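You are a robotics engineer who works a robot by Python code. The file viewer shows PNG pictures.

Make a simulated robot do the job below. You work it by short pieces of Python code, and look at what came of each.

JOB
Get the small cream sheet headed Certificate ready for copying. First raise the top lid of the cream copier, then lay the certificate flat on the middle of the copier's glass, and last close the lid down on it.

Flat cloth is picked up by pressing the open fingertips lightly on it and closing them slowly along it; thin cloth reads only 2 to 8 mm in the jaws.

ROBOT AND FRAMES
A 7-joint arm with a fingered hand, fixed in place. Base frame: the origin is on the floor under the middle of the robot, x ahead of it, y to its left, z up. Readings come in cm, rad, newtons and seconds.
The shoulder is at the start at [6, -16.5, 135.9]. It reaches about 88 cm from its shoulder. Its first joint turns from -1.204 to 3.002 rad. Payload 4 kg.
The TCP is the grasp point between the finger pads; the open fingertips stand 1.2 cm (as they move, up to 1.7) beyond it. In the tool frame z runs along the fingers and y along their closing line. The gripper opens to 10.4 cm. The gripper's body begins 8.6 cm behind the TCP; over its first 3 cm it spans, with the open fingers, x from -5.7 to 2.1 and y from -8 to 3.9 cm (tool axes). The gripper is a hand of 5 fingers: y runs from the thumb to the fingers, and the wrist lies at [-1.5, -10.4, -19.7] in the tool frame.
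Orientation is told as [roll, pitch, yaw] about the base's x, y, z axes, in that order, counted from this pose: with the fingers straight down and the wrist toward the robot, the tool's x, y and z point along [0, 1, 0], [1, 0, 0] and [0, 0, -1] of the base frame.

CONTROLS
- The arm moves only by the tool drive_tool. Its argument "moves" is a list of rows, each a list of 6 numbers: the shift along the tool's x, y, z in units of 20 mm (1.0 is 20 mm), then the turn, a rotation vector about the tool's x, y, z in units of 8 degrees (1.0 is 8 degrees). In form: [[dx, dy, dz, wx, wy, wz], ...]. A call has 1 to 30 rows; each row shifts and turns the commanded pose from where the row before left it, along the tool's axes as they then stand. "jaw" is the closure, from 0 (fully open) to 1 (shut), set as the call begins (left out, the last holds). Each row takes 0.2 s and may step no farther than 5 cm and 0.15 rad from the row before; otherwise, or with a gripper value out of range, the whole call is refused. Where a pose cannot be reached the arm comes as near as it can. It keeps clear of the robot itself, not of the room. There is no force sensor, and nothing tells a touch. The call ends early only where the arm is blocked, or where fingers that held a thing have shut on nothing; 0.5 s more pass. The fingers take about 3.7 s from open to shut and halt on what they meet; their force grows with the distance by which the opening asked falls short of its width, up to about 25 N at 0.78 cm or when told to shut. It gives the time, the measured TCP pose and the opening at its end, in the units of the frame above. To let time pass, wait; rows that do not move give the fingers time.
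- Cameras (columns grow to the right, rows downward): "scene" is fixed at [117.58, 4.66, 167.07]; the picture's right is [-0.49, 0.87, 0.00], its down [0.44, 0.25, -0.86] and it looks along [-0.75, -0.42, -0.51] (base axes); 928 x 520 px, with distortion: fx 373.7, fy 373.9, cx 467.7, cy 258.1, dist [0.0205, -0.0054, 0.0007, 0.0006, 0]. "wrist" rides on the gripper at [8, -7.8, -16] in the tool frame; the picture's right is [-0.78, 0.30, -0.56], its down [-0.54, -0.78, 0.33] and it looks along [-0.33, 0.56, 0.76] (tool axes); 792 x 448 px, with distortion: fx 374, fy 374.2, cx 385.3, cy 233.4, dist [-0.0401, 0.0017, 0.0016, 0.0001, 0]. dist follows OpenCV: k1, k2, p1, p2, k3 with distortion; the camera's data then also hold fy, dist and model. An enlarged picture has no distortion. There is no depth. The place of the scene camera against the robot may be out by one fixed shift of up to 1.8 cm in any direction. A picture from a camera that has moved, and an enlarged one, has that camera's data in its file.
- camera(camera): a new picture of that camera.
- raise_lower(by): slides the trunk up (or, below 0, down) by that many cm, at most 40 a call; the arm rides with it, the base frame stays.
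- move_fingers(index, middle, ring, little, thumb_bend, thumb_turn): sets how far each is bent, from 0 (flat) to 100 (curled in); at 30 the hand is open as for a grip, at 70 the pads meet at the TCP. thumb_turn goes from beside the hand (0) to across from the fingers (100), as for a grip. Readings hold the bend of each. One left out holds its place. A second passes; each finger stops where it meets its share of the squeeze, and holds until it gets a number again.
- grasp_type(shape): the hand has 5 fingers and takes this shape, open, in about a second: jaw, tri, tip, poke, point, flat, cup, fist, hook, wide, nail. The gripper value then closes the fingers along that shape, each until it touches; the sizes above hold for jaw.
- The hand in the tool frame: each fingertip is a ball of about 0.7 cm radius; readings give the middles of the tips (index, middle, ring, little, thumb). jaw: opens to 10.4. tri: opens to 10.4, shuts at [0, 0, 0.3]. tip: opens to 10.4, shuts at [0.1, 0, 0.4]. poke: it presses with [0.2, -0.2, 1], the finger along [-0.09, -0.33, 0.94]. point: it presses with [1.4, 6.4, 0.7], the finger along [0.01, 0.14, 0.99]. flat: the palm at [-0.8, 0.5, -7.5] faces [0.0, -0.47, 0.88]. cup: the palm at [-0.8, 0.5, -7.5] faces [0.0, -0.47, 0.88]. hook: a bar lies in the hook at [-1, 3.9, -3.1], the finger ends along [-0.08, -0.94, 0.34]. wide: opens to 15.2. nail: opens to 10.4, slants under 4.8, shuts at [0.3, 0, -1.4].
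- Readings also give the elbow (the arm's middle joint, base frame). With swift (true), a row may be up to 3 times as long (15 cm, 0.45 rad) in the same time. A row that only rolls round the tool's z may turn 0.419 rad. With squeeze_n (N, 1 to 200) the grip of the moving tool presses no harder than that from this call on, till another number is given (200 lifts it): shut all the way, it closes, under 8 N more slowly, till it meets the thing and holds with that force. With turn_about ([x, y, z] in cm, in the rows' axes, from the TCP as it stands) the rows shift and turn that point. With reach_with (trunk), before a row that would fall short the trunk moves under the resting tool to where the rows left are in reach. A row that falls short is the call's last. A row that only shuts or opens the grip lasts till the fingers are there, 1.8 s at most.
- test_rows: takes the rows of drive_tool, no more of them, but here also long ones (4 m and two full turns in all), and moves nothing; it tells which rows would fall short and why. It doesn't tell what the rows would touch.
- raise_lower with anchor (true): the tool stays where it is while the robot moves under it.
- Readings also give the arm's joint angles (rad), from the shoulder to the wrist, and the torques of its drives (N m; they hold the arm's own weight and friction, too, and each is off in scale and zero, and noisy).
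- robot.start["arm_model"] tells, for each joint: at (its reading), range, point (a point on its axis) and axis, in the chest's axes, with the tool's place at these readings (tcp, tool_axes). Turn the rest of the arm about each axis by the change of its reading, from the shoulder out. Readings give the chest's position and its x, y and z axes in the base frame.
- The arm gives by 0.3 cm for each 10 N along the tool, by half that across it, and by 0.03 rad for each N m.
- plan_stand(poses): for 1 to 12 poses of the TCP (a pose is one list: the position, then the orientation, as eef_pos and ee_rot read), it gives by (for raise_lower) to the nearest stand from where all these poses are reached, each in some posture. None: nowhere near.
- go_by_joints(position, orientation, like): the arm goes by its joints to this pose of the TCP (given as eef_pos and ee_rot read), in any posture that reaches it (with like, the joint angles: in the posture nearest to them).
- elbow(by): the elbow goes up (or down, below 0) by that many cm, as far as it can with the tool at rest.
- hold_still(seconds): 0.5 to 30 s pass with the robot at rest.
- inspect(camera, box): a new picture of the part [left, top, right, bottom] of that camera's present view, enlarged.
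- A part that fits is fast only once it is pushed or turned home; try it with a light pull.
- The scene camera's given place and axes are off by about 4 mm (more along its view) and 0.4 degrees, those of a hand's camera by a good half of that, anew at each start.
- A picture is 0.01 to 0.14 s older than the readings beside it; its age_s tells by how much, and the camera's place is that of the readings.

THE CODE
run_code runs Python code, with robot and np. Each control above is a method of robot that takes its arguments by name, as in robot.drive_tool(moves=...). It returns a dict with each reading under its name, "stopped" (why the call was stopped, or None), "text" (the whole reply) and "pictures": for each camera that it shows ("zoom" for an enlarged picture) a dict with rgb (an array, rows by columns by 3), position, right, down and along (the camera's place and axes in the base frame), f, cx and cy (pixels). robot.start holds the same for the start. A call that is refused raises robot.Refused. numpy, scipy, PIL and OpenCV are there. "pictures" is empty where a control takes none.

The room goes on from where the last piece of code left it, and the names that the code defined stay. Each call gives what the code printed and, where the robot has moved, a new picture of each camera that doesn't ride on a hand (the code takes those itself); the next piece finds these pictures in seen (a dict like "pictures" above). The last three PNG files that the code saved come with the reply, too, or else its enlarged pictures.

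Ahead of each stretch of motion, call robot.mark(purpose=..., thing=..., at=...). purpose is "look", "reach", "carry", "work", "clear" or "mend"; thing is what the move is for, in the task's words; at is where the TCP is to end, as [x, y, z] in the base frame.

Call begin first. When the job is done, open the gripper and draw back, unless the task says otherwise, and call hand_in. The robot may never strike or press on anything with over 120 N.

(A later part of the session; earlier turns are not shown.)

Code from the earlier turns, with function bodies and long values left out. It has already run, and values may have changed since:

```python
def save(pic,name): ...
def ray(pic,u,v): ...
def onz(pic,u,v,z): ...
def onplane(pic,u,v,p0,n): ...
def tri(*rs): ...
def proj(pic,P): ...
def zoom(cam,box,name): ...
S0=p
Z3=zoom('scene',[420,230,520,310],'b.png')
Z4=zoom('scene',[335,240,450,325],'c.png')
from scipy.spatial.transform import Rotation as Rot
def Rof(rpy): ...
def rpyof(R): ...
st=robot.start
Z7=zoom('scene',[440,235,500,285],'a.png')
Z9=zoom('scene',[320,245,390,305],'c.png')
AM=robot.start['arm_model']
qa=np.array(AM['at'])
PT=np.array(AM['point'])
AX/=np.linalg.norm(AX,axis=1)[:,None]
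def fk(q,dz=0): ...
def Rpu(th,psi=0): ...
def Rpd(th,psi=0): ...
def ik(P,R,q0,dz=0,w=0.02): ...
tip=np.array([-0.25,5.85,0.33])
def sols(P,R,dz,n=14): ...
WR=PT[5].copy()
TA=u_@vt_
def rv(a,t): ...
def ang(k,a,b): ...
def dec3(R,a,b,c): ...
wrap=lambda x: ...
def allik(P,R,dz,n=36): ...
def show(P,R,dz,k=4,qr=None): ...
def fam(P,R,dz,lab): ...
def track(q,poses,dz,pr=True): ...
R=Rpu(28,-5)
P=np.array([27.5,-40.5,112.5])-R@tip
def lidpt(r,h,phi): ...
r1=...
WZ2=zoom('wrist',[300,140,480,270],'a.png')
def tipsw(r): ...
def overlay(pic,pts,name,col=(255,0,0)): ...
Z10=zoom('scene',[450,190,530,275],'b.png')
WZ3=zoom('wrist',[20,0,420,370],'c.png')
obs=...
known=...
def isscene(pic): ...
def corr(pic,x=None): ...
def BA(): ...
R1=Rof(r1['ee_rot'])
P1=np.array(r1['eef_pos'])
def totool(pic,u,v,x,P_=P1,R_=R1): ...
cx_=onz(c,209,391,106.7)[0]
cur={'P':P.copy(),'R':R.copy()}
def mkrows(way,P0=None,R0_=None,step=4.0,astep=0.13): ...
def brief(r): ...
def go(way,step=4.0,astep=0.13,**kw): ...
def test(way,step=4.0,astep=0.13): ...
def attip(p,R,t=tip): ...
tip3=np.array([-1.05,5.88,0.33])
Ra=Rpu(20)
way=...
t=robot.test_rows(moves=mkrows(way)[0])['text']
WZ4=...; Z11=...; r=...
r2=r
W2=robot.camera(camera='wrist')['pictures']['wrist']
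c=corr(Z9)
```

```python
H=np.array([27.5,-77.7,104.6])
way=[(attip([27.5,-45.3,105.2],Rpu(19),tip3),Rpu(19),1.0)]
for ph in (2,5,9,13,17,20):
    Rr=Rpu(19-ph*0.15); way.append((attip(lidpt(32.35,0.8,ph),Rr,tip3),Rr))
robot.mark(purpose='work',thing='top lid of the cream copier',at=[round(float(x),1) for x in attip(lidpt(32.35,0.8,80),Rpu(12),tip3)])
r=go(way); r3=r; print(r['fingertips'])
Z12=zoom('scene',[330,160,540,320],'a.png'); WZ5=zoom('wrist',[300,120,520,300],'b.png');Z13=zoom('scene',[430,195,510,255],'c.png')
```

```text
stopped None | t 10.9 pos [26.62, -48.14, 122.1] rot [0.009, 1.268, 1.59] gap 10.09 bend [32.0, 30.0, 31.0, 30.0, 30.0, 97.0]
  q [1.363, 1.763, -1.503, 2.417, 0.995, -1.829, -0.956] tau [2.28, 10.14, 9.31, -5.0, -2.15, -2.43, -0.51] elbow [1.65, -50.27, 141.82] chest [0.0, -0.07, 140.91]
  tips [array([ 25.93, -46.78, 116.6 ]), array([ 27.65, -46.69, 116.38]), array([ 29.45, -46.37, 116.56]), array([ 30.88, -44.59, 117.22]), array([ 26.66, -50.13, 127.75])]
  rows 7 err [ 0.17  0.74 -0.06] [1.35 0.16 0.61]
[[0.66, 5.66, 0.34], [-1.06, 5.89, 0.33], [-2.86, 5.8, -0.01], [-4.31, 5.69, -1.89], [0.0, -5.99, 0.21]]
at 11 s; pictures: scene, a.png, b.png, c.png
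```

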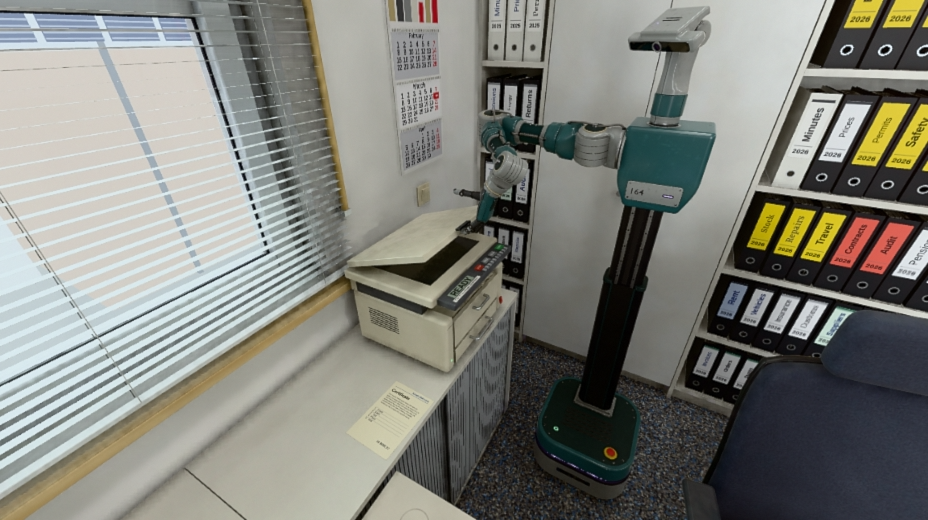

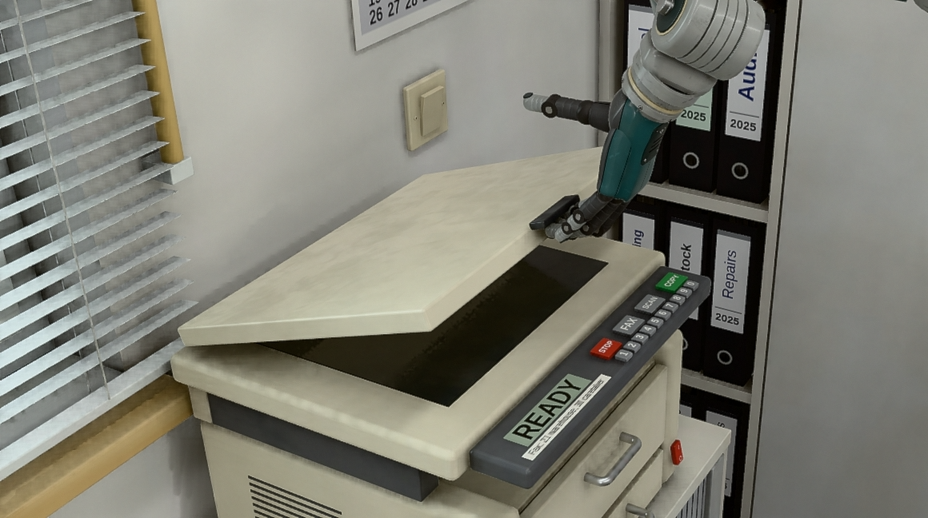

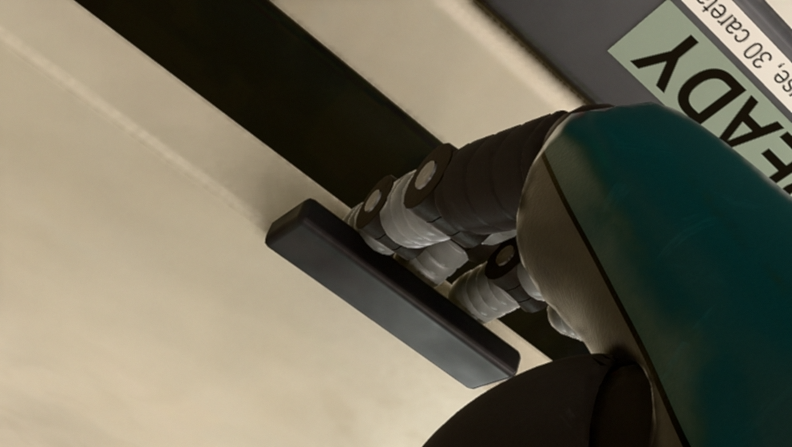

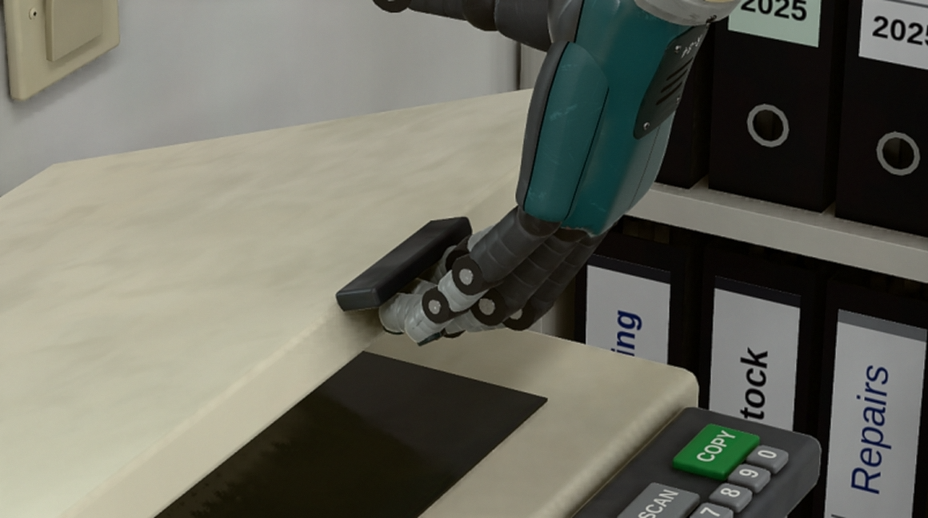

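```python
Z14=zoom('scene',[335,240,450,325],'a.png')
Z15=zoom('scene',[320,245,390,305],'b.png')
```

```text
at 11 s; pictures: a.png, b.png
```

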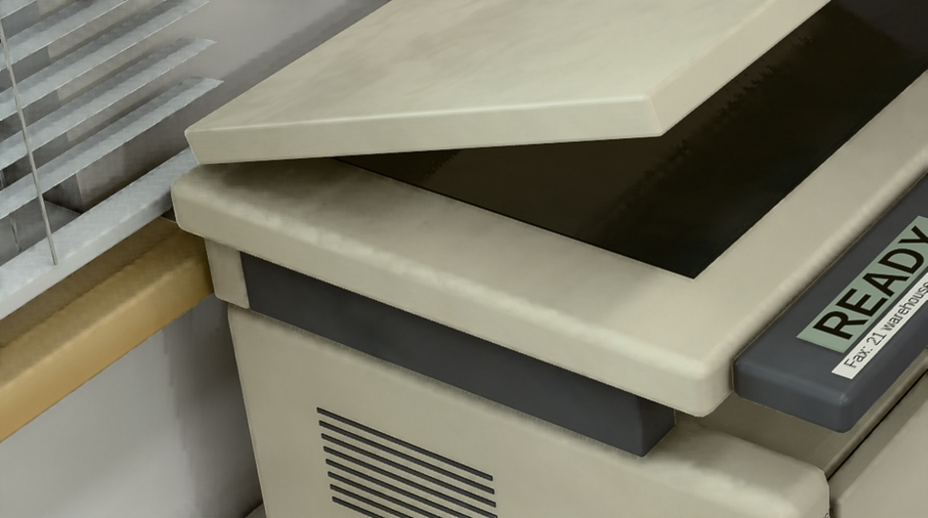

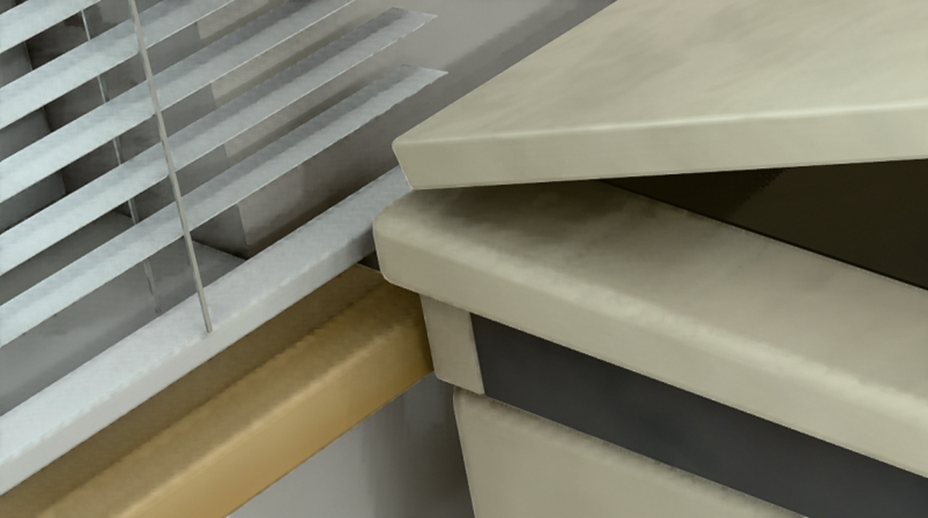

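```python
H=np.array([27.5,-77.6,106.6])
def lidangle(pic,u,v):
    q=onplane(corr(pic),u,v,[48.5,0,0],[1,0,0])-H; return round(np.degrees(np.arctan2(q[2],q[1])),1),round(np.hypot(q[1],q[2]),2)
print(lidangle(Z14,651,97),lidangle(Z4,694,304))
def jac(q,link,pt):
    R=np.eye(3); t=np.zeros(3); ps=[];axs=[]
    for i in range(link):
        ps.append(R@PT[i]+t); axs.append(R@AX[i])
        Ri=rv(AX[i],q[i]-qa[i]); t=t+R@(PT[i]-Ri@PT[i]); R=R@Ri
    p=R@pt+t; J=np.zeros((3,7))
    for i in range(link): J[:,i]=np.cross(axs[i],p-ps[i])/100
    return J
TC=np.array(AM['tcp'])
MP=[(3,PT[3]),(4,WR),(7,TC),(7,TC+TA@[8,-7.8,-16]),(7,TC+TA@[0,6,-5])]
def greg(q): return np.array([jac(q,l,p)[2] for l,p in MP]).T
free=[st,r1]
def force(r,pt=tip3):
    A=np.vstack([greg(x['joint angles']) for x in free]); b=np.concatenate([x['joint torques'] for x in free])
    m=np.linalg.solve(A.T@A+1e-4*np.eye(5),A.T@b)
    q=r['joint angles']; d=np.array(r['joint torques'])-greg(q)@m
    J=jac(q,7,TC+TA@np.array(pt)); wgt=np.array([1,1,1,1,2,2,2])
    F=np.linalg.lstsq(J.T*wgt[:,None],d*wgt,rcond=None)[0]
    return F,d-J.T@F
for x in (st,r1,r2,r3): print(force(x))
q_=tipsw(r3)[1]-H; ph0=np.degrees(np.arctan2(q_[2],q_[1])); print(ph0)
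way=[]
for ph in np.linspace(24,65,9):
    Rr=Rpu(16-(ph-20)*0.07); way.append((attip(lidpt(32.4,-1.2,ph),Rr,tip3),Rr))
t=robot.test_rows(moves=mkrows(way)[0])['text']; print(t)
if t.startswith('every'):
    r=go(way); r4=r; print(r['fingertips'],force(r))
    Z16=zoom('scene',[320,110,540,320],'a.png'); WZ6=zoom('wrist',[300,120,520,300],'b.png')
    uv=proj(corr(S0),tipsw(r)[1]); Z17=zoom('scene',[int(uv[0]-40),int(uv[1]-30),int(uv[0]+40),int(uv[1]+30)],'c.png')
```

```text
(np.float64(19.5), np.float64(32.03)) (np.float64(0.2), np.float64(31.8))
(array([ 2.25,  1.76, -0.03]), array([-1.3 , -0.57,  1.7 , -0.04, -0.25,  0.37, -0.21]))
(array([-0.22, -0.91, -0.87]), array([-1.19,  1.3 ,  2.04, -0.79,  0.47,  0.42, -0.1 ]))
(array([-0.95, -3.67, -1.19]), array([-1.65,  1.45,  2.24,  0.04,  0.24,  0.52, -0.07]))
(array([ -2.86, -15.67,   0.35]), array([-1.16,  2.46,  2.88, -0.89,  0.84,  0.9 , -0.3 ]))
17.550739392239397
every row is in reach
fingertips at the last pose, as now bent (base frame): [[25.9, -62.8, 135.6], [27.6, -62.8, 135.4], [29.3, -62.5, 135.6], [30.8, -60.7, 136.1], [26.5, -65.4, 147.1]]
stopped None | t 13.2 pos [26.49, -63.86, 141.18] rot [0.004, 1.333, 1.576] gap 10.14 bend [34.0, 31.0, 30.0, 30.0, 30.0, 97.0]
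  q [0.953, 1.988, -0.682, 1.955, 1.211, -1.784, -1.614] tau [0.35, 15.41, 9.0, -4.81, -1.35, 0.06, -0.32] elbow [-3.35, -48.05, 149.62] chest [0.07, -0.34, 140.86]
  tips [array([ 25.87, -63.04, 135.93]), array([ 27.57, -63.01, 135.55]), array([ 29.25, -62.43, 135.48]), array([ 30.79, -60.68, 136.09]), array([ 26.5 , -65.48, 146.95])]
  rows 9 err [ 0.04 -0.05 -0.08] [0.77 0.05 0.08]
[[0.61, 5.3, 0.44], [-1.09, 5.67, 0.5], [-2.77, 5.87, -0.04], [-4.31, 5.69, -1.89], [0.0, -5.99, 0.21]] (array([-3.84, -4.99,  2.13]), array([-2.74,  3.  ,  1.06, -0.85,  1.06,  1.11, -0.12]))
at 13 s; pictures: scene, a.png, b.png, c.png
```

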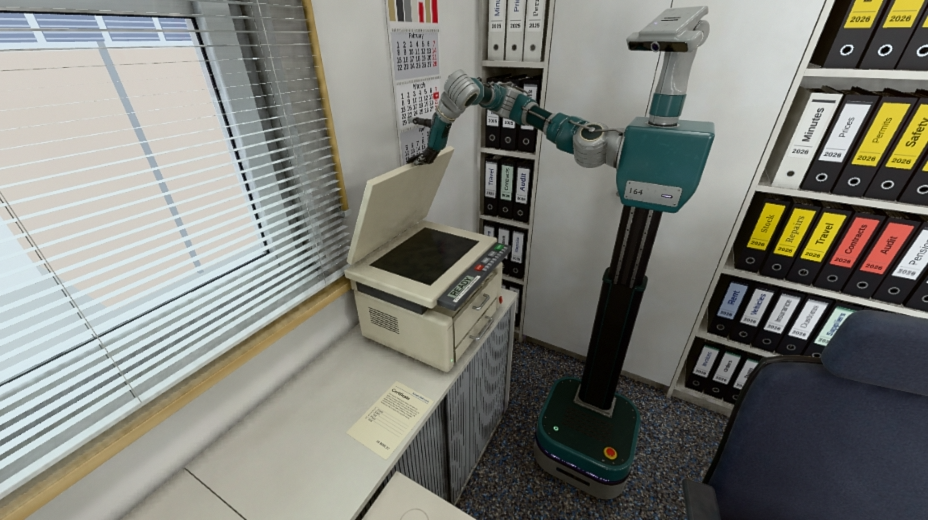

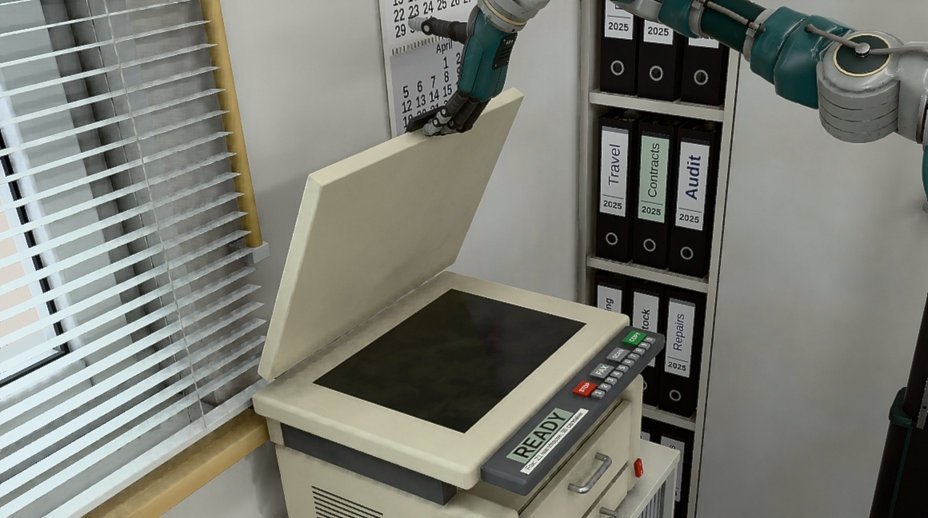

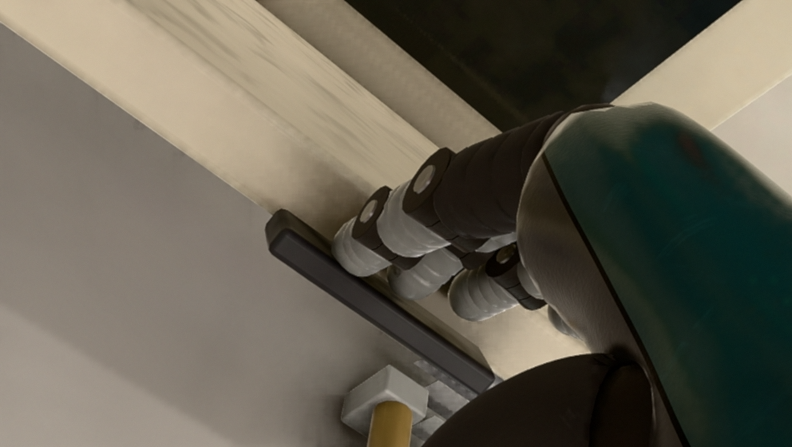

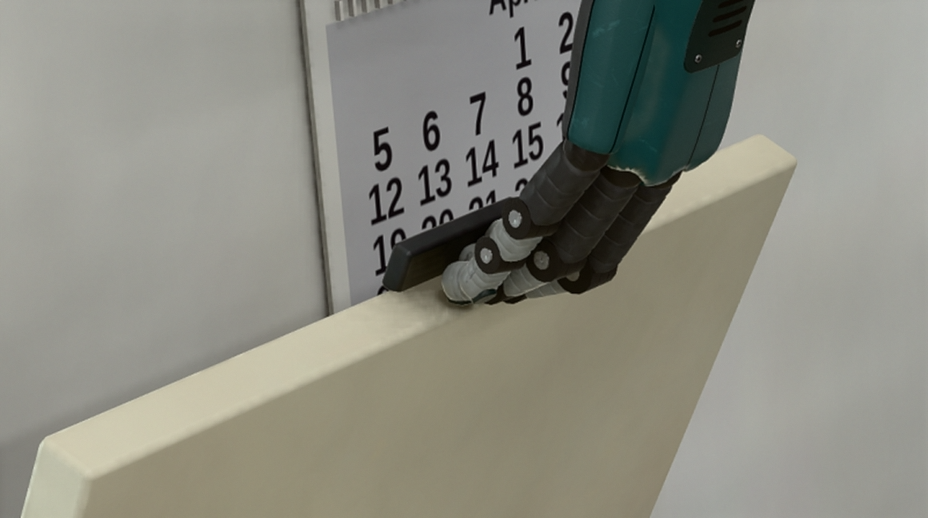

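```python
print(lidangle(Z17,45,440))
print('blind block',tri(ray(corr(Z16),259,251),ray(corr(WZ6),385,395)))
print('glass',[onz(corr(Z16),*a,104.0) for a in [(313,383),(464,433),(586,323),(451,288)]])
print('glass corner tri',tri(ray(corr(Z16),464,433),ray(corr(Z16),464,433)) if False else '')
for ph_end,rr in ((72,32.7),(77,32.9),(82,33.0)):
    Rr=Rpu(14); r=go([(attip(lidpt(rr,-1.2,ph_end),Rr,tip3),Rr)],step=1.5)
    e=np.array(r['eef_pos'])-cur['P']; print(ph_end,force(r)[0],r['fingertips'])
    if r['stopped'] or e[1]>0.35: break
r5=r
Z18=zoom('scene',[320,110,540,320],'a.png'); WZ7=zoom('wrist',[300,120,520,300],'b.png')
uv=proj(corr(S0),tipsw(r)[1]); Z19=zoom('scene',[int(uv[0]-50),int(uv[1]-30),int(uv[0]+30),int(uv[1]+30)],'c.png')
```

```text
(np.float64(64.1), np.float64(31.9))
blind block (array([ 40.82, -82.1 , 119.8 ]), [0.14721767087999144, 0.1472176708799814])
glass [array([ 43.73, -73.05, 104.  ]), array([ 43.58, -49.37, 104.  ]), array([ 11.64, -49.55, 104.  ]), array([ 11.63, -73.48, 104.  ])]
glass corner tri 
stopped None | t 14.3 pos [26.48, -67.36, 143.05] rot [0.0, 1.32, 1.575] gap 10.17 bend [34.0, 30.0, 30.0, 30.0, 30.0, 97.0]
  q [0.93, 1.977, -0.639, 1.815, 1.199, -1.761, -1.738] tau [1.25, 16.58, 9.08, -3.81, -1.17, 0.19, -0.23] elbow [-2.9, -48.18, 149.38] chest [0.02, -0.36, 140.99]
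  tips [array([ 25.87, -66.47, 137.81]), array([ 27.58, -66.27, 137.37]), array([ 29.28, -65.82, 137.22]), array([ 30.78, -64.1 , 138.01]), array([ 26.49, -69.05, 148.8 ])]
  rows 3 err [ 0.03  0.1  -0.06] [0.37 0.   0.24]
72 [-4.36 -2.31  3.74] [[0.61, 5.3, 0.44], [-1.1, 5.77, 0.36], [-2.81, 6.03, -0.03], [-4.31, 5.69, -1.89], [0.0, -5.99, 0.21]]
stopped None | t 15.2 pos [26.68, -70.01, 144.21] rot [0.009, 1.313, 1.58] gap 10.11 bend [35.0, 28.0, 30.0, 30.0, 30.0, 97.0]
  q [0.897, 1.951, -0.586, 1.703, 1.18, -1.754, -1.829] tau [1.13, 17.74, 10.2, -2.98, -1.19, 0.74, -0.36] elbow [-2.02, -48.4, 149.71] chest [0.02, -0.55, 140.84]
  tips [array([ 25.97, -69.04, 138.87]), array([ 27.76, -68.76, 138.11]), array([ 29.48, -68.44, 138.38]), array([ 30.98, -66.73, 139.18]), array([ 26.69, -71.74, 149.95])]
  rows 2 err [0.23 0.12 0.04] [0.77 0.13 0.03]
77 [-3.03 -1.21  5.85] [[0.7, 5.41, 0.42], [-1.09, 6.21, 0.35], [-2.81, 6.03, -0.03], [-4.31, 5.69, -1.89], [0.0, -5.99, 0.21]]
stopped None | t 16.1 pos [26.69, -72.43, 144.89] rot [0.016, 1.309, 1.586] gap 10.18 bend [33.0, 30.0, 30.0, 30.0, 30.0, 97.0]
  q [0.867, 1.93, -0.55, 1.597, 1.159, -1.733, -1.911] tau [1.53, 18.67, 10.12, -4.45, -1.73, 1.39, -0.44] elbow [-1.31, -48.68, 148.97] chest [0.12, -0.31, 141.04]
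  tips [array([ 26.07, -71.32, 139.5 ]), array([ 27.78, -71.25, 138.99]), array([ 29.48, -70.84, 139.06]), array([ 30.98, -69.13, 139.87]), array([ 26.71, -74.18, 150.62])]
  rows 2 err [ 0.24  0.49 -0.01] [ 1.    0.24 -0.02]
82 [-1.91 -5.75  5.55] [[0.6, 5.5, 0.32], [-1.11, 6.0, 0.39], [-2.81, 6.03, -0.03], [-4.31, 5.69, -1.89], [0.0, -5.99, 0.21]]
at 16 s; pictures: scene, a.png, b.png, c.png
```

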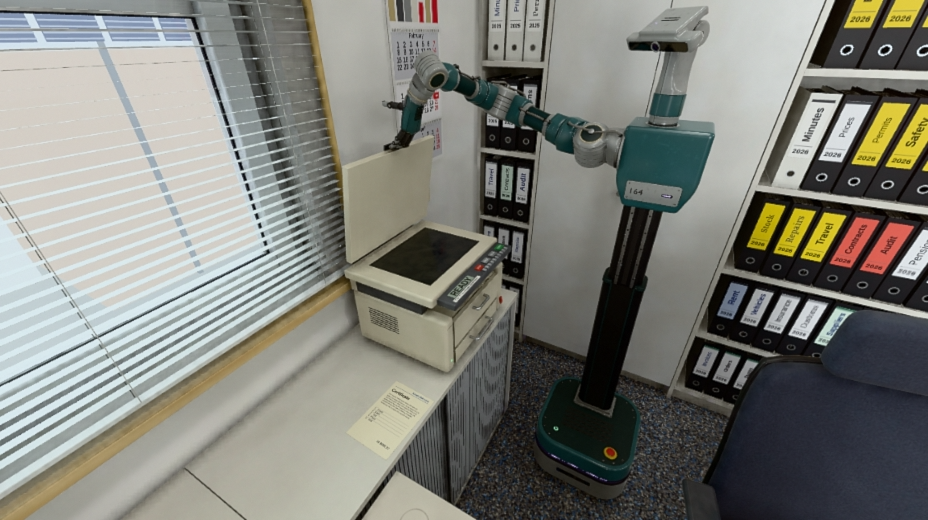

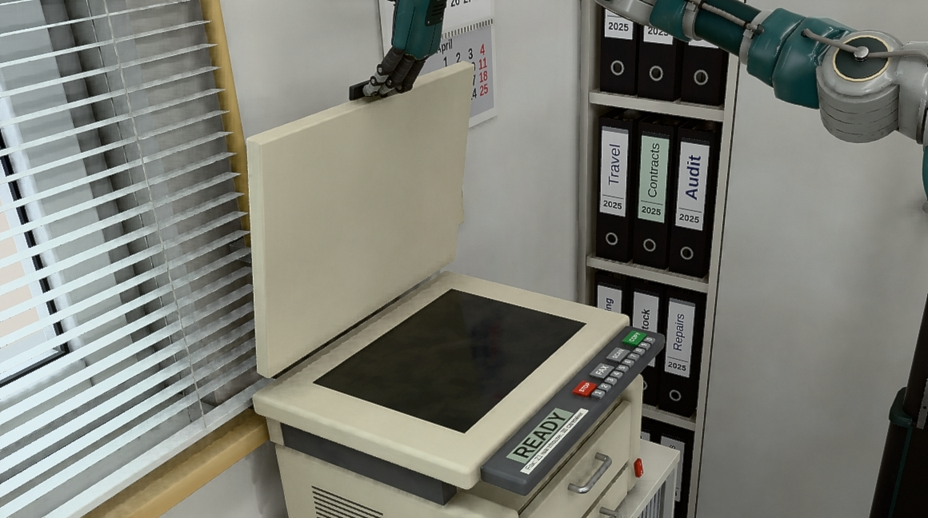

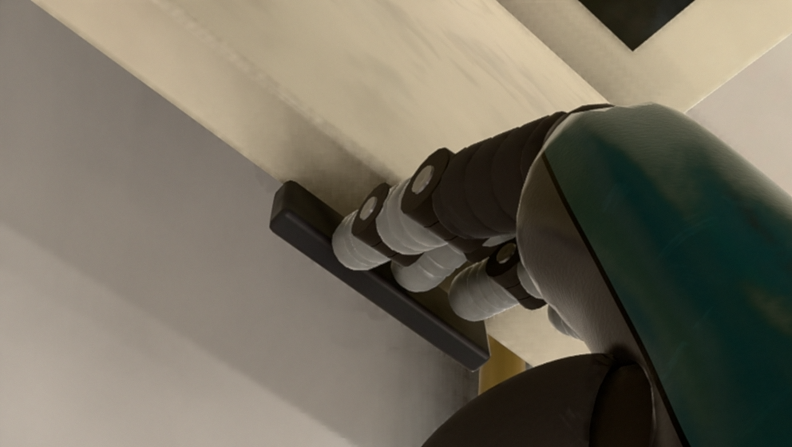

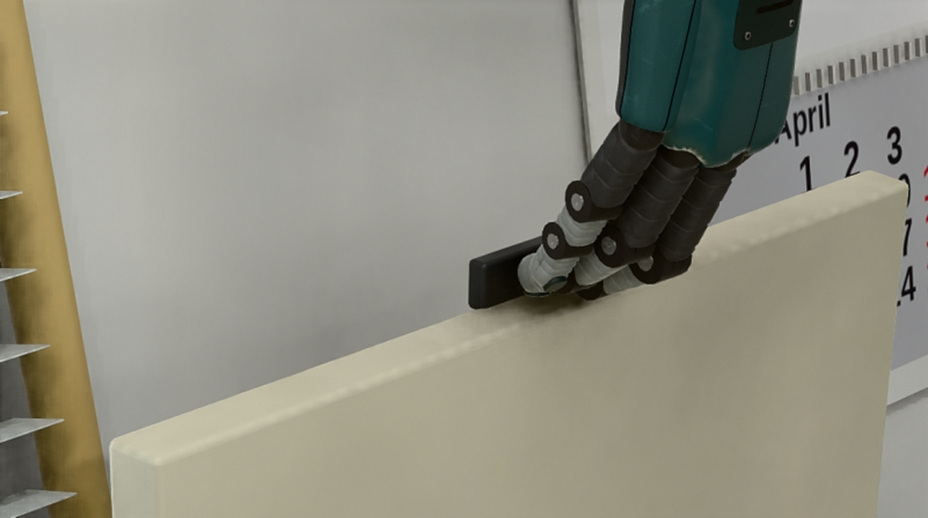

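```python
print(lidangle(Z19,110,441))
Rr=Rpu(15); pw=attip(lidpt(33.1,-1.2,76),Rr,tip3)
robot.mark(purpose='clear',thing='top lid of the cream copier',at=[round(float(x),1) for x in pw])
r=go([(pw,Rr)],step=1.5); r6=r
Z20=zoom('scene',[int(uv[0]-50),int(uv[1]-30),int(uv[0]+30),int(uv[1]+30)],'a.png'); LB=[int(uv[0]-50),int(uv[1]-30),int(uv[0]+30),int(uv[1]+30)]
W3=robot.camera(camera='wrist')['pictures']['wrist']; save(W3,'b.png')
import time; time.sleep(1.0)
Z21=zoom('scene',LB,'c.png')
```

```text
(np.float64(80.0), np.float64(31.84))
stopped None | t 17.2 pos [26.54, -69.68, 144.33] rot [0.006, 1.314, 1.576] gap 10.3 bend [32.0, 30.0, 30.0, 30.0, 30.0, 97.0]
  q [0.897, 1.96, -0.585, 1.719, 1.189, -1.759, -1.815] tau [0.48, 14.56, 9.38, -2.6, -0.42, 0.22, -0.17] elbow [-2.09, -48.26, 149.44] chest [0.12, -0.7, 140.92]
  tips [array([ 25.89, -68.66, 138.79]), array([ 27.64, -68.53, 138.43]), array([ 29.34, -68.12, 138.5 ]), array([ 30.84, -66.41, 139.3 ]), array([ 26.55, -71.4 , 150.07])]
  rows 3 err [ 0.09 -0.05  0.14] [-0.29  0.09 -0.03]
at 17 s; pictures: scene, a.png, b.png, c.png
```

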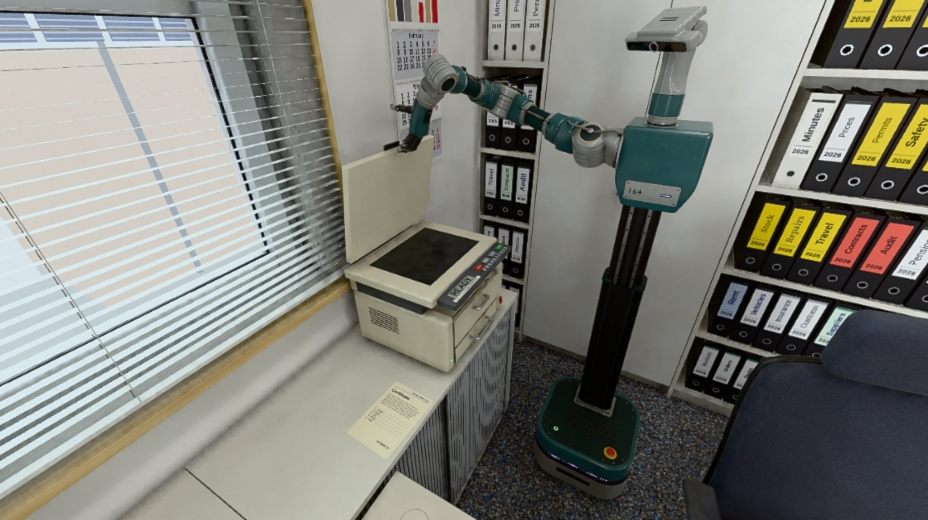

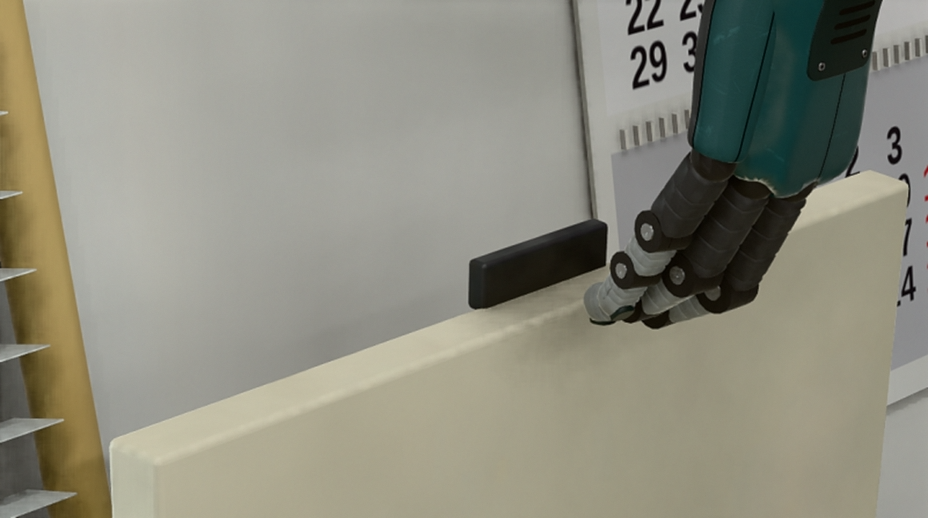

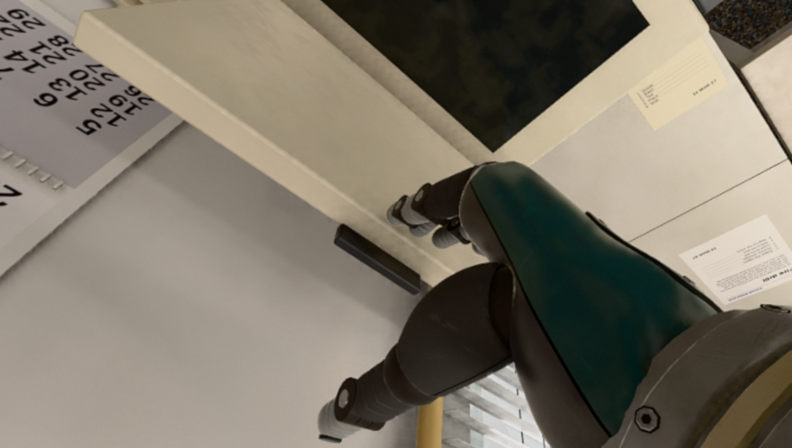

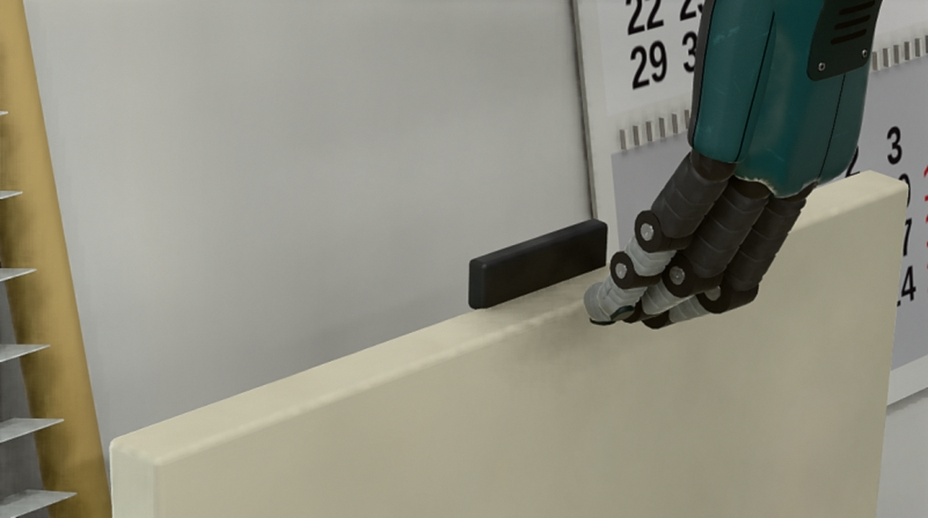

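```python
free.append(r6)
WZ8=zoom('wrist',[600,0,780,160],'a.png')
Z22=zoom('scene',[370,370,500,510],'b.png')
thumb=np.array([0,-5.95,0.2])
Rh=Rpu(38,10); Ph=attip([68.3,-42.5,120.5],Rh,thumb)
way=[(cur['P']+[2,4,0],Rpu(16,1)),(Ph,Rh)]
test(way,step=4.5)
rows,_,_=mkrows(way,step=4.5)
ps=[];Pc=cur['P'].copy();Rc=cur['R'].copy()
for w_ in rows:
    Pc=Pc+Rc@np.array(w_[:3])*2; Rc=Rc@Rot.from_rotvec(np.radians(np.array(w_[3:])*8)).as_matrix(); ps.append((Pc,Rc))
track(np.array(r['joint angles']),ps,5);
```

```text
14 would fall short: row 13, 14 (row 13: joint 1, 2 at its end (1 is at the shoulder); short by 2.2 cm and 0.017 rad; another posture of the arm reaches the last pose; with reach_with the robot looks for a place from which the rows are in reach)
fingertips at the last pose, as now bent (base frame): [[66.5, -35.8, 111.2], [68.1, -35.3, 110.9], [69.7, -34.7, 111.2], [71.0, -33.1, 112.6], [68.3, -42.6, 120.5]]
    [ 0.86  1.9  -0.49  1.78  1.2  -1.85 -1.75] elb [ -0.49 -49.   148.8 ] wr [ 29.67 -49.52 159.66] err 0.0
    [ 0.8   1.79 -0.42  1.79  1.16 -1.91 -1.7 ] elb [  2.59 -49.9  146.7 ] wr [ 32.54 -47.9  157.95] err 0.0
    [ 0.64  1.66 -0.23  1.78  1.1  -1.98 -1.66] elb [  6.03 -50.43 144.09] wr [ 35.42 -46.29 156.23] err 0.0
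    [ 0.12  1.81  0.08  1.77  1.29 -1.78 -1.52] elb [  7.02 -49.5  149.33] wr [ 38.3  -44.7  154.49] err 0.0
    [-0.14  1.91  0.2   1.74  1.39 -1.65 -1.43] elb [  9.58 -48.45 152.18] wr [ 41.19 -43.12 152.74] err 0.0
    [-0.34  2.    0.29  1.7   1.47 -1.55 -1.38] elb [ 12.68 -47.22 154.04] wr [ 44.09 -41.56 150.98] err 0.0
    [-0.5   2.08  0.36  1.64  1.54 -1.46 -1.34] elb [ 16.01 -45.82 155.08] wr [ 46.99 -40.01 149.2 ] err 0.0
    [-0.65  2.16  0.43  1.57  1.61 -1.38 -1.33] elb [ 19.4  -44.27 155.41] wr [ 49.9  -38.48 147.41] err 0.0
    [-0.78  2.24  0.49  1.49  1.67 -1.32 -1.32] elb [ 22.72 -42.57 155.11] wr [ 52.82 -36.95 145.6 ] err 0.0
    [-0.91  2.32  0.54  1.39  1.73 -1.28 -1.34] elb [ 25.91 -40.72 154.25] wr [ 55.75 -35.44 143.77] err 0.0
    [-1.02  2.4   0.6   1.27  1.79 -1.24 -1.37] elb [ 28.92 -38.7  152.87] wr [ 58.68 -33.94 141.93] err 0.0
    [-1.12  2.5   0.6   1.13  1.89 -1.2  -1.42] elb [ 31.87 -36.01 151.47] wr [ 61.62 -32.45 140.07] err 0.0
    [-1.12  2.54  0.55  1.14  1.96 -1.1  -1.43] elb [ 32.49 -35.03 151.71] wr [ 61.75 -31.47 139.09] err 2.44
    [-1.12  2.54  0.55  1.17  1.98 -1.02 -1.43] elb [ 32.49 -35.04 151.71] wr [ 61.32 -30.78 138.36] err 5.44
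at 17 s; pictures: scene, a.png, b.png
```

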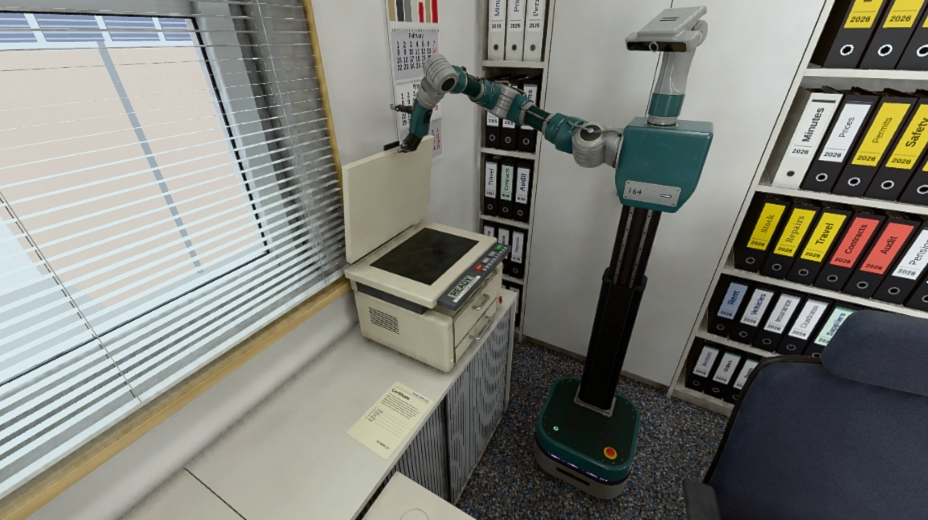

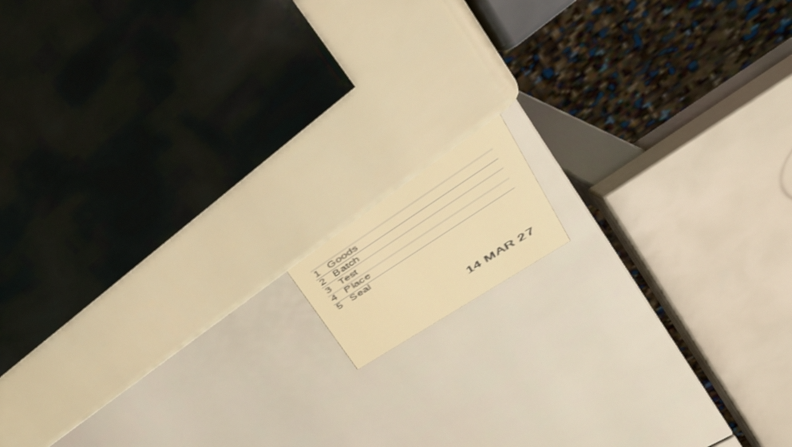

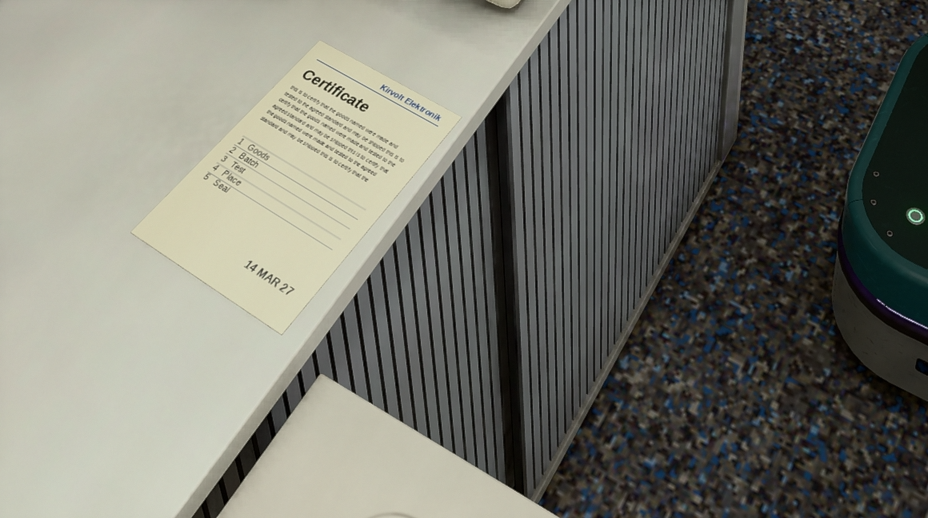

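```python
obs['BR']+=[(WZ8,570,238)]; obs['BL']+=[(WZ8,360,368)]; obs['desk']+=[(WZ8,601,195)]
obs['g_fr']=[(Z14,695,278),(WZ8,355,87)]; obs['g_bk']=[(Z18,313,383),(WZ7,633,51),(W3,493,153)]
CAL=BA()
cands=[x for x in allik(Ph,Rh,5,72) if x[0][5]<0 and x[0][0]>0.3 and x[0][2]<0]
for x in cands[::2]: print(x)
qn=np.array(r['joint angles'])
q2_=min(cands,key=lambda x:abs(x[0][2]+2.1))[0]; print(q2_)
for t in [0,.02,.05,.1,.2,.3,.4,.5,.6,.7,.8,.9,1]:
    p_,r_,pts=fk(qn+(q2_-qn)*t,5)
    print(t,p_,'tip',p_+r_@tip3,'thumb',p_+r_@thumb,'elb',pts[3])
```

```text
cost 20.057219034748474 [0.18 0.42 0.78] [ 0.04 -0.16 -0.05] [ 0.    0.19 -0.24] [ 0.07  0.01 -0.07]
t1 [ 30.91 -46.09 106.9 ] [0.1  0.11 0.18]
t2 [ 30.94 -44.54 106.71] [0.1  0.09 0.14]
t3 [ 24.02 -44.47 106.72] [0.08 0.11 0.17]
t4 [ 24.04 -46.16 106.79] [0.08 0.12 0.17]
lid_bk [  6.32 -78.16 106.29] [0.2  0.4  0.25]
lid_fr [  6.45 -46.28 106.29] [0.24 0.22 0.36]
stop [ 26.96 -41.67 103.58] [0.09 0.1  0.21]
copy [ 11.38 -41.69 103.52] [0.16 0.14 0.31]
BR [ 78.84 -40.79  74.14] [0.14 0.12 0.26]
BL [ 78.25 -55.43  74.11] [0.14 0.13 0.26]
TR [ 58.17 -39.8   74.45] [0.14 0.18 0.32]
led [ 45.76 -41.37  79.  ] [0.11 0.1  0.2 ]
lid_n [ 48.44 -45.61 106.56] [0.11 0.16 0.21]
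desk [ 78.78 -37.73  71.84] [0.14 0.12 0.27]
price [ 90.63 -23.51  71.91] [0.6  0.16 0.61]
ring [ 87.51 -26.55  71.91] [0.58 0.16 0.62]
sw [  9.23 -40.85  79.25] [0.17 0.16 0.38]
faxc [ 23.61 -42.63 103.6 ] [0.08 0.1  0.19]
g_fr [ 43.43 -49.32 103.88] [0.12 0.11 0.19]
g_bk [ 43.48 -73.34 103.77] [0.11 0.12 0.21]
(array([ 1.31,  0.52, -1.02,  0.74,  0.85, -1.66, -1.64]), array([ 35.65, -31.91, 134.  ]), np.float64(0.3508826477467224))
(array([ 1.25,  0.48, -0.83,  0.74,  0.68, -1.7 , -1.69]), array([ 35.73, -30.99, 132.52]), np.float64(0.3061928324564085))
(array([ 1.21,  0.44, -0.65,  0.74,  0.51, -1.74, -1.74]), array([ 35.88, -29.83, 131.22]), np.float64(0.26998857788498665))
(array([ 1.17,  0.39, -0.47,  0.74,  0.34, -1.76, -1.8 ]), array([ 36.09, -28.47, 130.14]), np.float64(0.24346538520779282))
(array([ 1.15,  0.33, -0.3 ,  0.74,  0.16, -1.78, -1.86]), array([ 36.35, -26.96, 129.32]), np.float64(0.22755197395743032))
(array([ 1.13,  0.27, -0.13,  0.74, -0.02, -1.78, -1.93]), array([ 36.65, -25.33, 128.77]), np.float64(0.22282983068608164))
(array([ 1.79,  0.44, -2.49,  0.74,  2.08, -1.2 , -1.59]), array([ 36.96, -29.86, 145.95]), np.float64(0.0754076229917775))
(array([ 1.74,  0.48, -2.31,  0.74,  1.91, -1.26, -1.56]), array([ 36.62, -31.01, 144.68]), np.float64(0.2594784484058894))
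(array([ 1.68,  0.52, -2.12,  0.74,  1.74, -1.32, -1.54]), array([ 36.32, -31.93, 143.22]), np.float64(0.44987570484003614))
(array([ 1.62,  0.55, -1.92,  0.74,  1.58, -1.39, -1.54]), array([ 36.07, -32.58, 141.62]), np.float64(0.6177896118935453))
(array([ 1.55,  0.56, -1.72,  0.74,  1.41, -1.45, -1.54]), array([ 35.86, -32.94, 139.93]), np.float64(0.5532886281012654))
(array([ 1.48,  0.56, -1.52,  0.74,  1.25, -1.52, -1.56]), array([ 35.72, -33.01, 138.19]), np.float64(0.4904080883559967))
(array([ 1.41,  0.55, -1.32,  0.74,  1.09, -1.58, -1.58]), array([ 35.64, -32.79, 136.46]), np.float64(0.43077741514528434))
(array([ 1.34,  0.53, -1.12,  0.74,  0.93, -1.63, -1.62]), array([ 35.63, -32.27, 134.79]), np.float64(0.3759837207901162))
[ 1.68  0.52 -2.12  0.74  1.74 -1.32 -1.54]
0 [ 26.45 -69.   144.46] tip [ 27.5  -67.84 138.68] thumb [ 26.45 -70.69 150.16] elb [ -2.22 -48.41 149.56]
0.02 [ 27.21 -69.12 142.71] tip [ 28.28 -67.72 136.99] thumb [ 27.19 -71.03 148.34] elb [ -1.61 -48.75 148.81]
0.05 [ 28.4  -69.13 140.13] tip [ 29.49 -67.41 134.51] thumb [ 28.36 -71.37 145.65] elb [ -0.64 -49.22 147.71]
0.1 [ 30.5  -68.77 135.99] tip [ 31.6  -66.53 130.55] thumb [ 30.45 -71.51 141.27] elb [  1.1  -49.84 145.96]
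0.2 [ 34.98 -66.79 128.43] tip [ 36.03 -63.68 123.43] thumb [ 35.   -70.35 133.21] elb [  5.   -50.51 142.87]
0.3 [ 39.58 -63.51 122.08] tip [ 40.48 -59.76 117.5 ] thumb [ 39.75 -67.66 126.35] elb [  9.34 -50.42 140.4 ]
0.4 [ 44.04 -59.44 117.06] tip [ 44.73 -55.26 112.84] thumb [ 44.42 -63.97 120.91] elb [ 13.91 -49.59 138.66]
0.5 [ 48.24 -55.09 113.4 ] tip [ 48.7  -50.66 109.41] thumb [ 48.84 -59.81 116.97] elb [ 18.54 -48.05 137.69]
0.6 [ 52.18 -50.86 111.1 ] tip [ 52.43 -46.35 107.18] thumb [ 52.98 -55.64 114.56] elb [ 23.03 -45.85 137.5 ]
0.7 [ 55.95 -47.06 110.13] tip [ 56.06 -42.61 106.14] thumb [ 56.89 -51.76 113.66] elb [ 27.2  -43.06 138.05]
0.8 [ 59.71 -43.83 110.54] tip [ 59.78 -39.57 106.34] thumb [ 60.7  -48.32 114.31] elb [ 30.89 -39.76 139.26]
0.9 [ 63.59 -41.11 112.42] tip [ 63.76 -37.19 107.92] thumb [ 64.5  -45.3  116.56] elb [ 33.96 -36.02 141.03]
1 [ 67.63 -38.72 115.93] tip [ 68.08 -35.23 111.09] thumb [ 68.29 -42.48 120.5 ] elb [ 36.32 -31.93 143.23]
at 17 s; pictures: none, as the robot has not moved
```

```python
def posesof(way,step=4.5):
    rows,_,_=mkrows(way,step=step); ps=[];Pc=cur['P'].copy();Rc=cur['R'].copy()
    for w_ in rows:
        Pc=Pc+Rc@np.array(w_[:3])*2; Rc=Rc@Rot.from_rotvec(np.radians(np.array(w_[3:])*8)).as_matrix(); ps.append((Pc,Rc))
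    return ps
opts=[([30,-58,130],42,5),([33,-58,128],45,10),([30,-56,124],40,10),([36,-58,130],45,10),([29,-56,124],50,15)]
for v,th,psi in opts:
    way=[(np.array(v,float),Rpu(th,psi)),(Ph,Rh)]
    print(v,th,psi); test(way,step=4.5)
    qs=track(qn,posesof(way),5,pr=False); print(qs[len(qs)//3],qs[-1])
```

```text
[30, -58, 130] 42 5
15 every row is in reach
fingertips at the last pose, as now bent (base frame): [[66.5, -35.8, 111.3], [68.1, -35.3, 111.0], [69.8, -34.6, 111.2], [71.0, -33.1, 112.6], [68.3, -42.6, 120.6]]
[ 0.96  1.76 -0.8   1.83  1.52 -1.71 -1.57] [ 1.32  0.52 -1.04  0.74  0.86 -1.65 -1.63]
[33, -58, 128] 45 10
15 every row is in reach
fingertips at the last pose, as now bent (base frame): [[66.6, -35.8, 111.3], [68.2, -35.3, 110.9], [69.8, -34.7, 111.2], [71.1, -33.1, 112.6], [68.4, -42.6, 120.5]]
[ 0.93  1.68 -0.78  1.75  1.51 -1.7  -1.66] [ 1.31  0.52 -1.04  0.74  0.86 -1.65 -1.64]
[30, -56, 124] 40 10
16 every row is in reach
fingertips at the last pose, as now bent (base frame): [[66.5, -35.8, 111.3], [68.1, -35.2, 110.9], [69.8, -34.6, 111.2], [71.0, -33.1, 112.6], [68.3, -42.5, 120.5]]
[ 0.97  1.93 -1.02  1.99  1.52 -1.46 -1.61] [ 1.34  0.53 -1.11  0.74  0.93 -1.63 -1.62]
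[36, -58, 130] 45 10
14 every row is in reach
fingertips at the last pose, as now bent (base frame): [[66.5, -35.8, 111.3], [68.1, -35.3, 111.0], [69.7, -34.7, 111.2], [71.0, -33.1, 112.6], [68.3, -42.6, 120.5]]
[ 0.88  1.67 -0.64  1.67  1.52 -1.79 -1.74] [ 1.29  0.51 -0.96  0.74  0.8  -1.67 -1.65]
[29, -56, 124] 50 15
16 every row is in reach
fingertips at the last pose, as now bent (base frame): [[66.5, -35.8, 111.3], [68.1, -35.3, 111.0], [69.8, -34.7, 111.2], [71.0, -33.1, 112.6], [68.3, -42.6, 120.6]]
[ 1.02  1.95 -1.05  1.89  1.7  -1.5  -1.84] [ 1.35  0.54 -1.16  0.74  0.96 -1.62 -1.61]
at 17 s; pictures: scene
```

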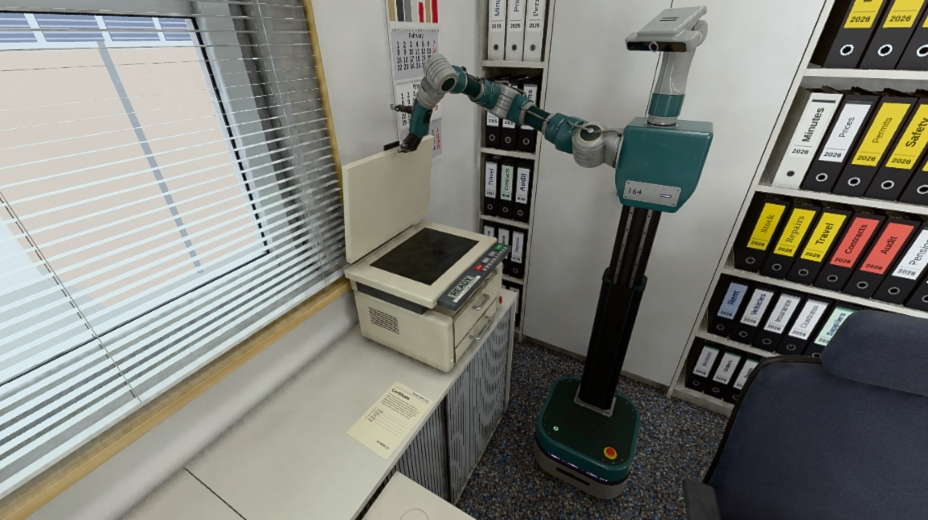

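```python
q2_=min(cands,key=lambda x:abs(x[0][2]+0.3))[0]; print(q2_)
for v,th,psi in [([36,-58,130],45,10),([42,-54,128],44,10)]:
  qv=track(qn,posesof([(np.array([36,-58,130.]),Rpu(45,10)),(np.array(v,float),Rpu(th,psi))]),5,pr=False)[-1]; print(qv)
  for t in np.linspace(0,1,9):
    p_,r_,pts=fk(qv+(q2_-qv)*t,5)
    print(t,p_,'tip',p_+r_@tip3,'thumb',p_+r_@thumb,'elb',pts[3])
```

```text
[ 1.15  0.33 -0.3   0.74  0.16 -1.78 -1.86]
[ 0.88  1.67 -0.64  1.67  1.52 -1.79 -1.74]
0.0 [ 36. -58. 130.] tip [ 36.35 -53.95 125.61] thumb [ 36.76 -62.28 134.07] elb [  5.24 -50.47 143.57]
0.125 [ 41.39 -59.11 129.04] tip [ 42.15 -55.19 124.58] thumb [ 41.76 -63.28 133.27] elb [  9.65 -50.39 140.14]
0.25 [ 46.43 -59.36 127.76] tip [ 47.54 -55.54 123.29] thumb [ 46.46 -63.47 132.06] elb [ 14.21 -49.37 137.06]
0.375 [ 51.12 -58.67 126.1 ] tip [ 52.48 -54.9  121.65] thumb [ 50.9  -62.74 130.44] elb [ 18.77 -47.45 134.42]
0.5 [ 55.43 -56.91 124.12] tip [ 56.91 -53.19 119.67] thumb [ 55.08 -60.96 128.47] elb [ 23.18 -44.68 132.29]
0.625 [ 59.32 -54.02 121.92] tip [ 60.78 -50.33 117.44] thumb [ 58.99 -58.06 126.28] elb [ 27.27 -41.14 130.71]
0.75 [ 62.72 -49.97 119.69] tip [ 63.99 -46.31 115.13] thumb [ 62.56 -53.98 124.09] elb [ 30.92 -36.93 129.69]
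0.875 [ 65.52 -44.83 117.63] tip [ 66.45 -41.22 112.95] thumb [ 65.7  -48.75 122.1 ] elb [ 33.98 -32.15 129.24]
1.0 [ 67.63 -38.71 115.94] tip [ 68.08 -35.22 111.1 ] thumb [ 68.29 -42.48 120.5 ] elb [ 36.34 -26.95 129.32]
[ 0.96  1.42 -0.63  1.64  1.33 -1.91 -1.64]
0.0 [ 42. -54. 128.] tip [ 42.37 -50.03 123.54] thumb [ 42.74 -58.21 132.14] elb [ 12.2  -49.94 138.52]
0.125 [ 46.68 -54.43 127.46] tip [ 47.46 -50.53 122.99] thumb [ 47.03 -58.6  131.69] elb [ 15.95 -48.79 136.27]
0.25 [ 50.94 -54.32 126.6 ] tip [ 52.04 -50.48 122.15] thumb [ 50.97 -58.46 130.88] elb [ 19.64 -47.05 134.3 ]
0.375 [ 54.8  -53.6  125.39] tip [ 56.11 -49.8  120.95] thumb [ 54.61 -57.71 129.69] elb [ 23.19 -44.78 132.63]
0.5 [ 58.25 -52.17 123.82] tip [ 59.66 -48.42 119.38] thumb [ 57.96 -56.26 128.14] elb [ 26.53 -41.99 131.3 ]
0.625 [ 61.28 -49.98 121.97] tip [ 62.66 -46.27 117.48] thumb [ 61.02 -54.04 126.32] elb [ 29.58 -38.76 130.3 ]
0.75 [ 63.88 -47.   119.94] tip [ 65.09 -43.33 115.37] thumb [ 63.79 -51.   124.35] elb [ 32.27 -35.13 129.64]
0.875 [ 66.01 -43.22 117.89] tip [ 66.9  -39.62 113.19] thumb [ 66.23 -47.14 122.37] elb [ 34.54 -31.17 129.32]
1.0 [ 67.63 -38.71 115.94] tip [ 68.08 -35.22 111.1 ] thumb [ 68.29 -42.48 120.5 ] elb [ 36.34 -26.95 129.32]
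at 17 s; pictures: none, as the robot has not moved
```

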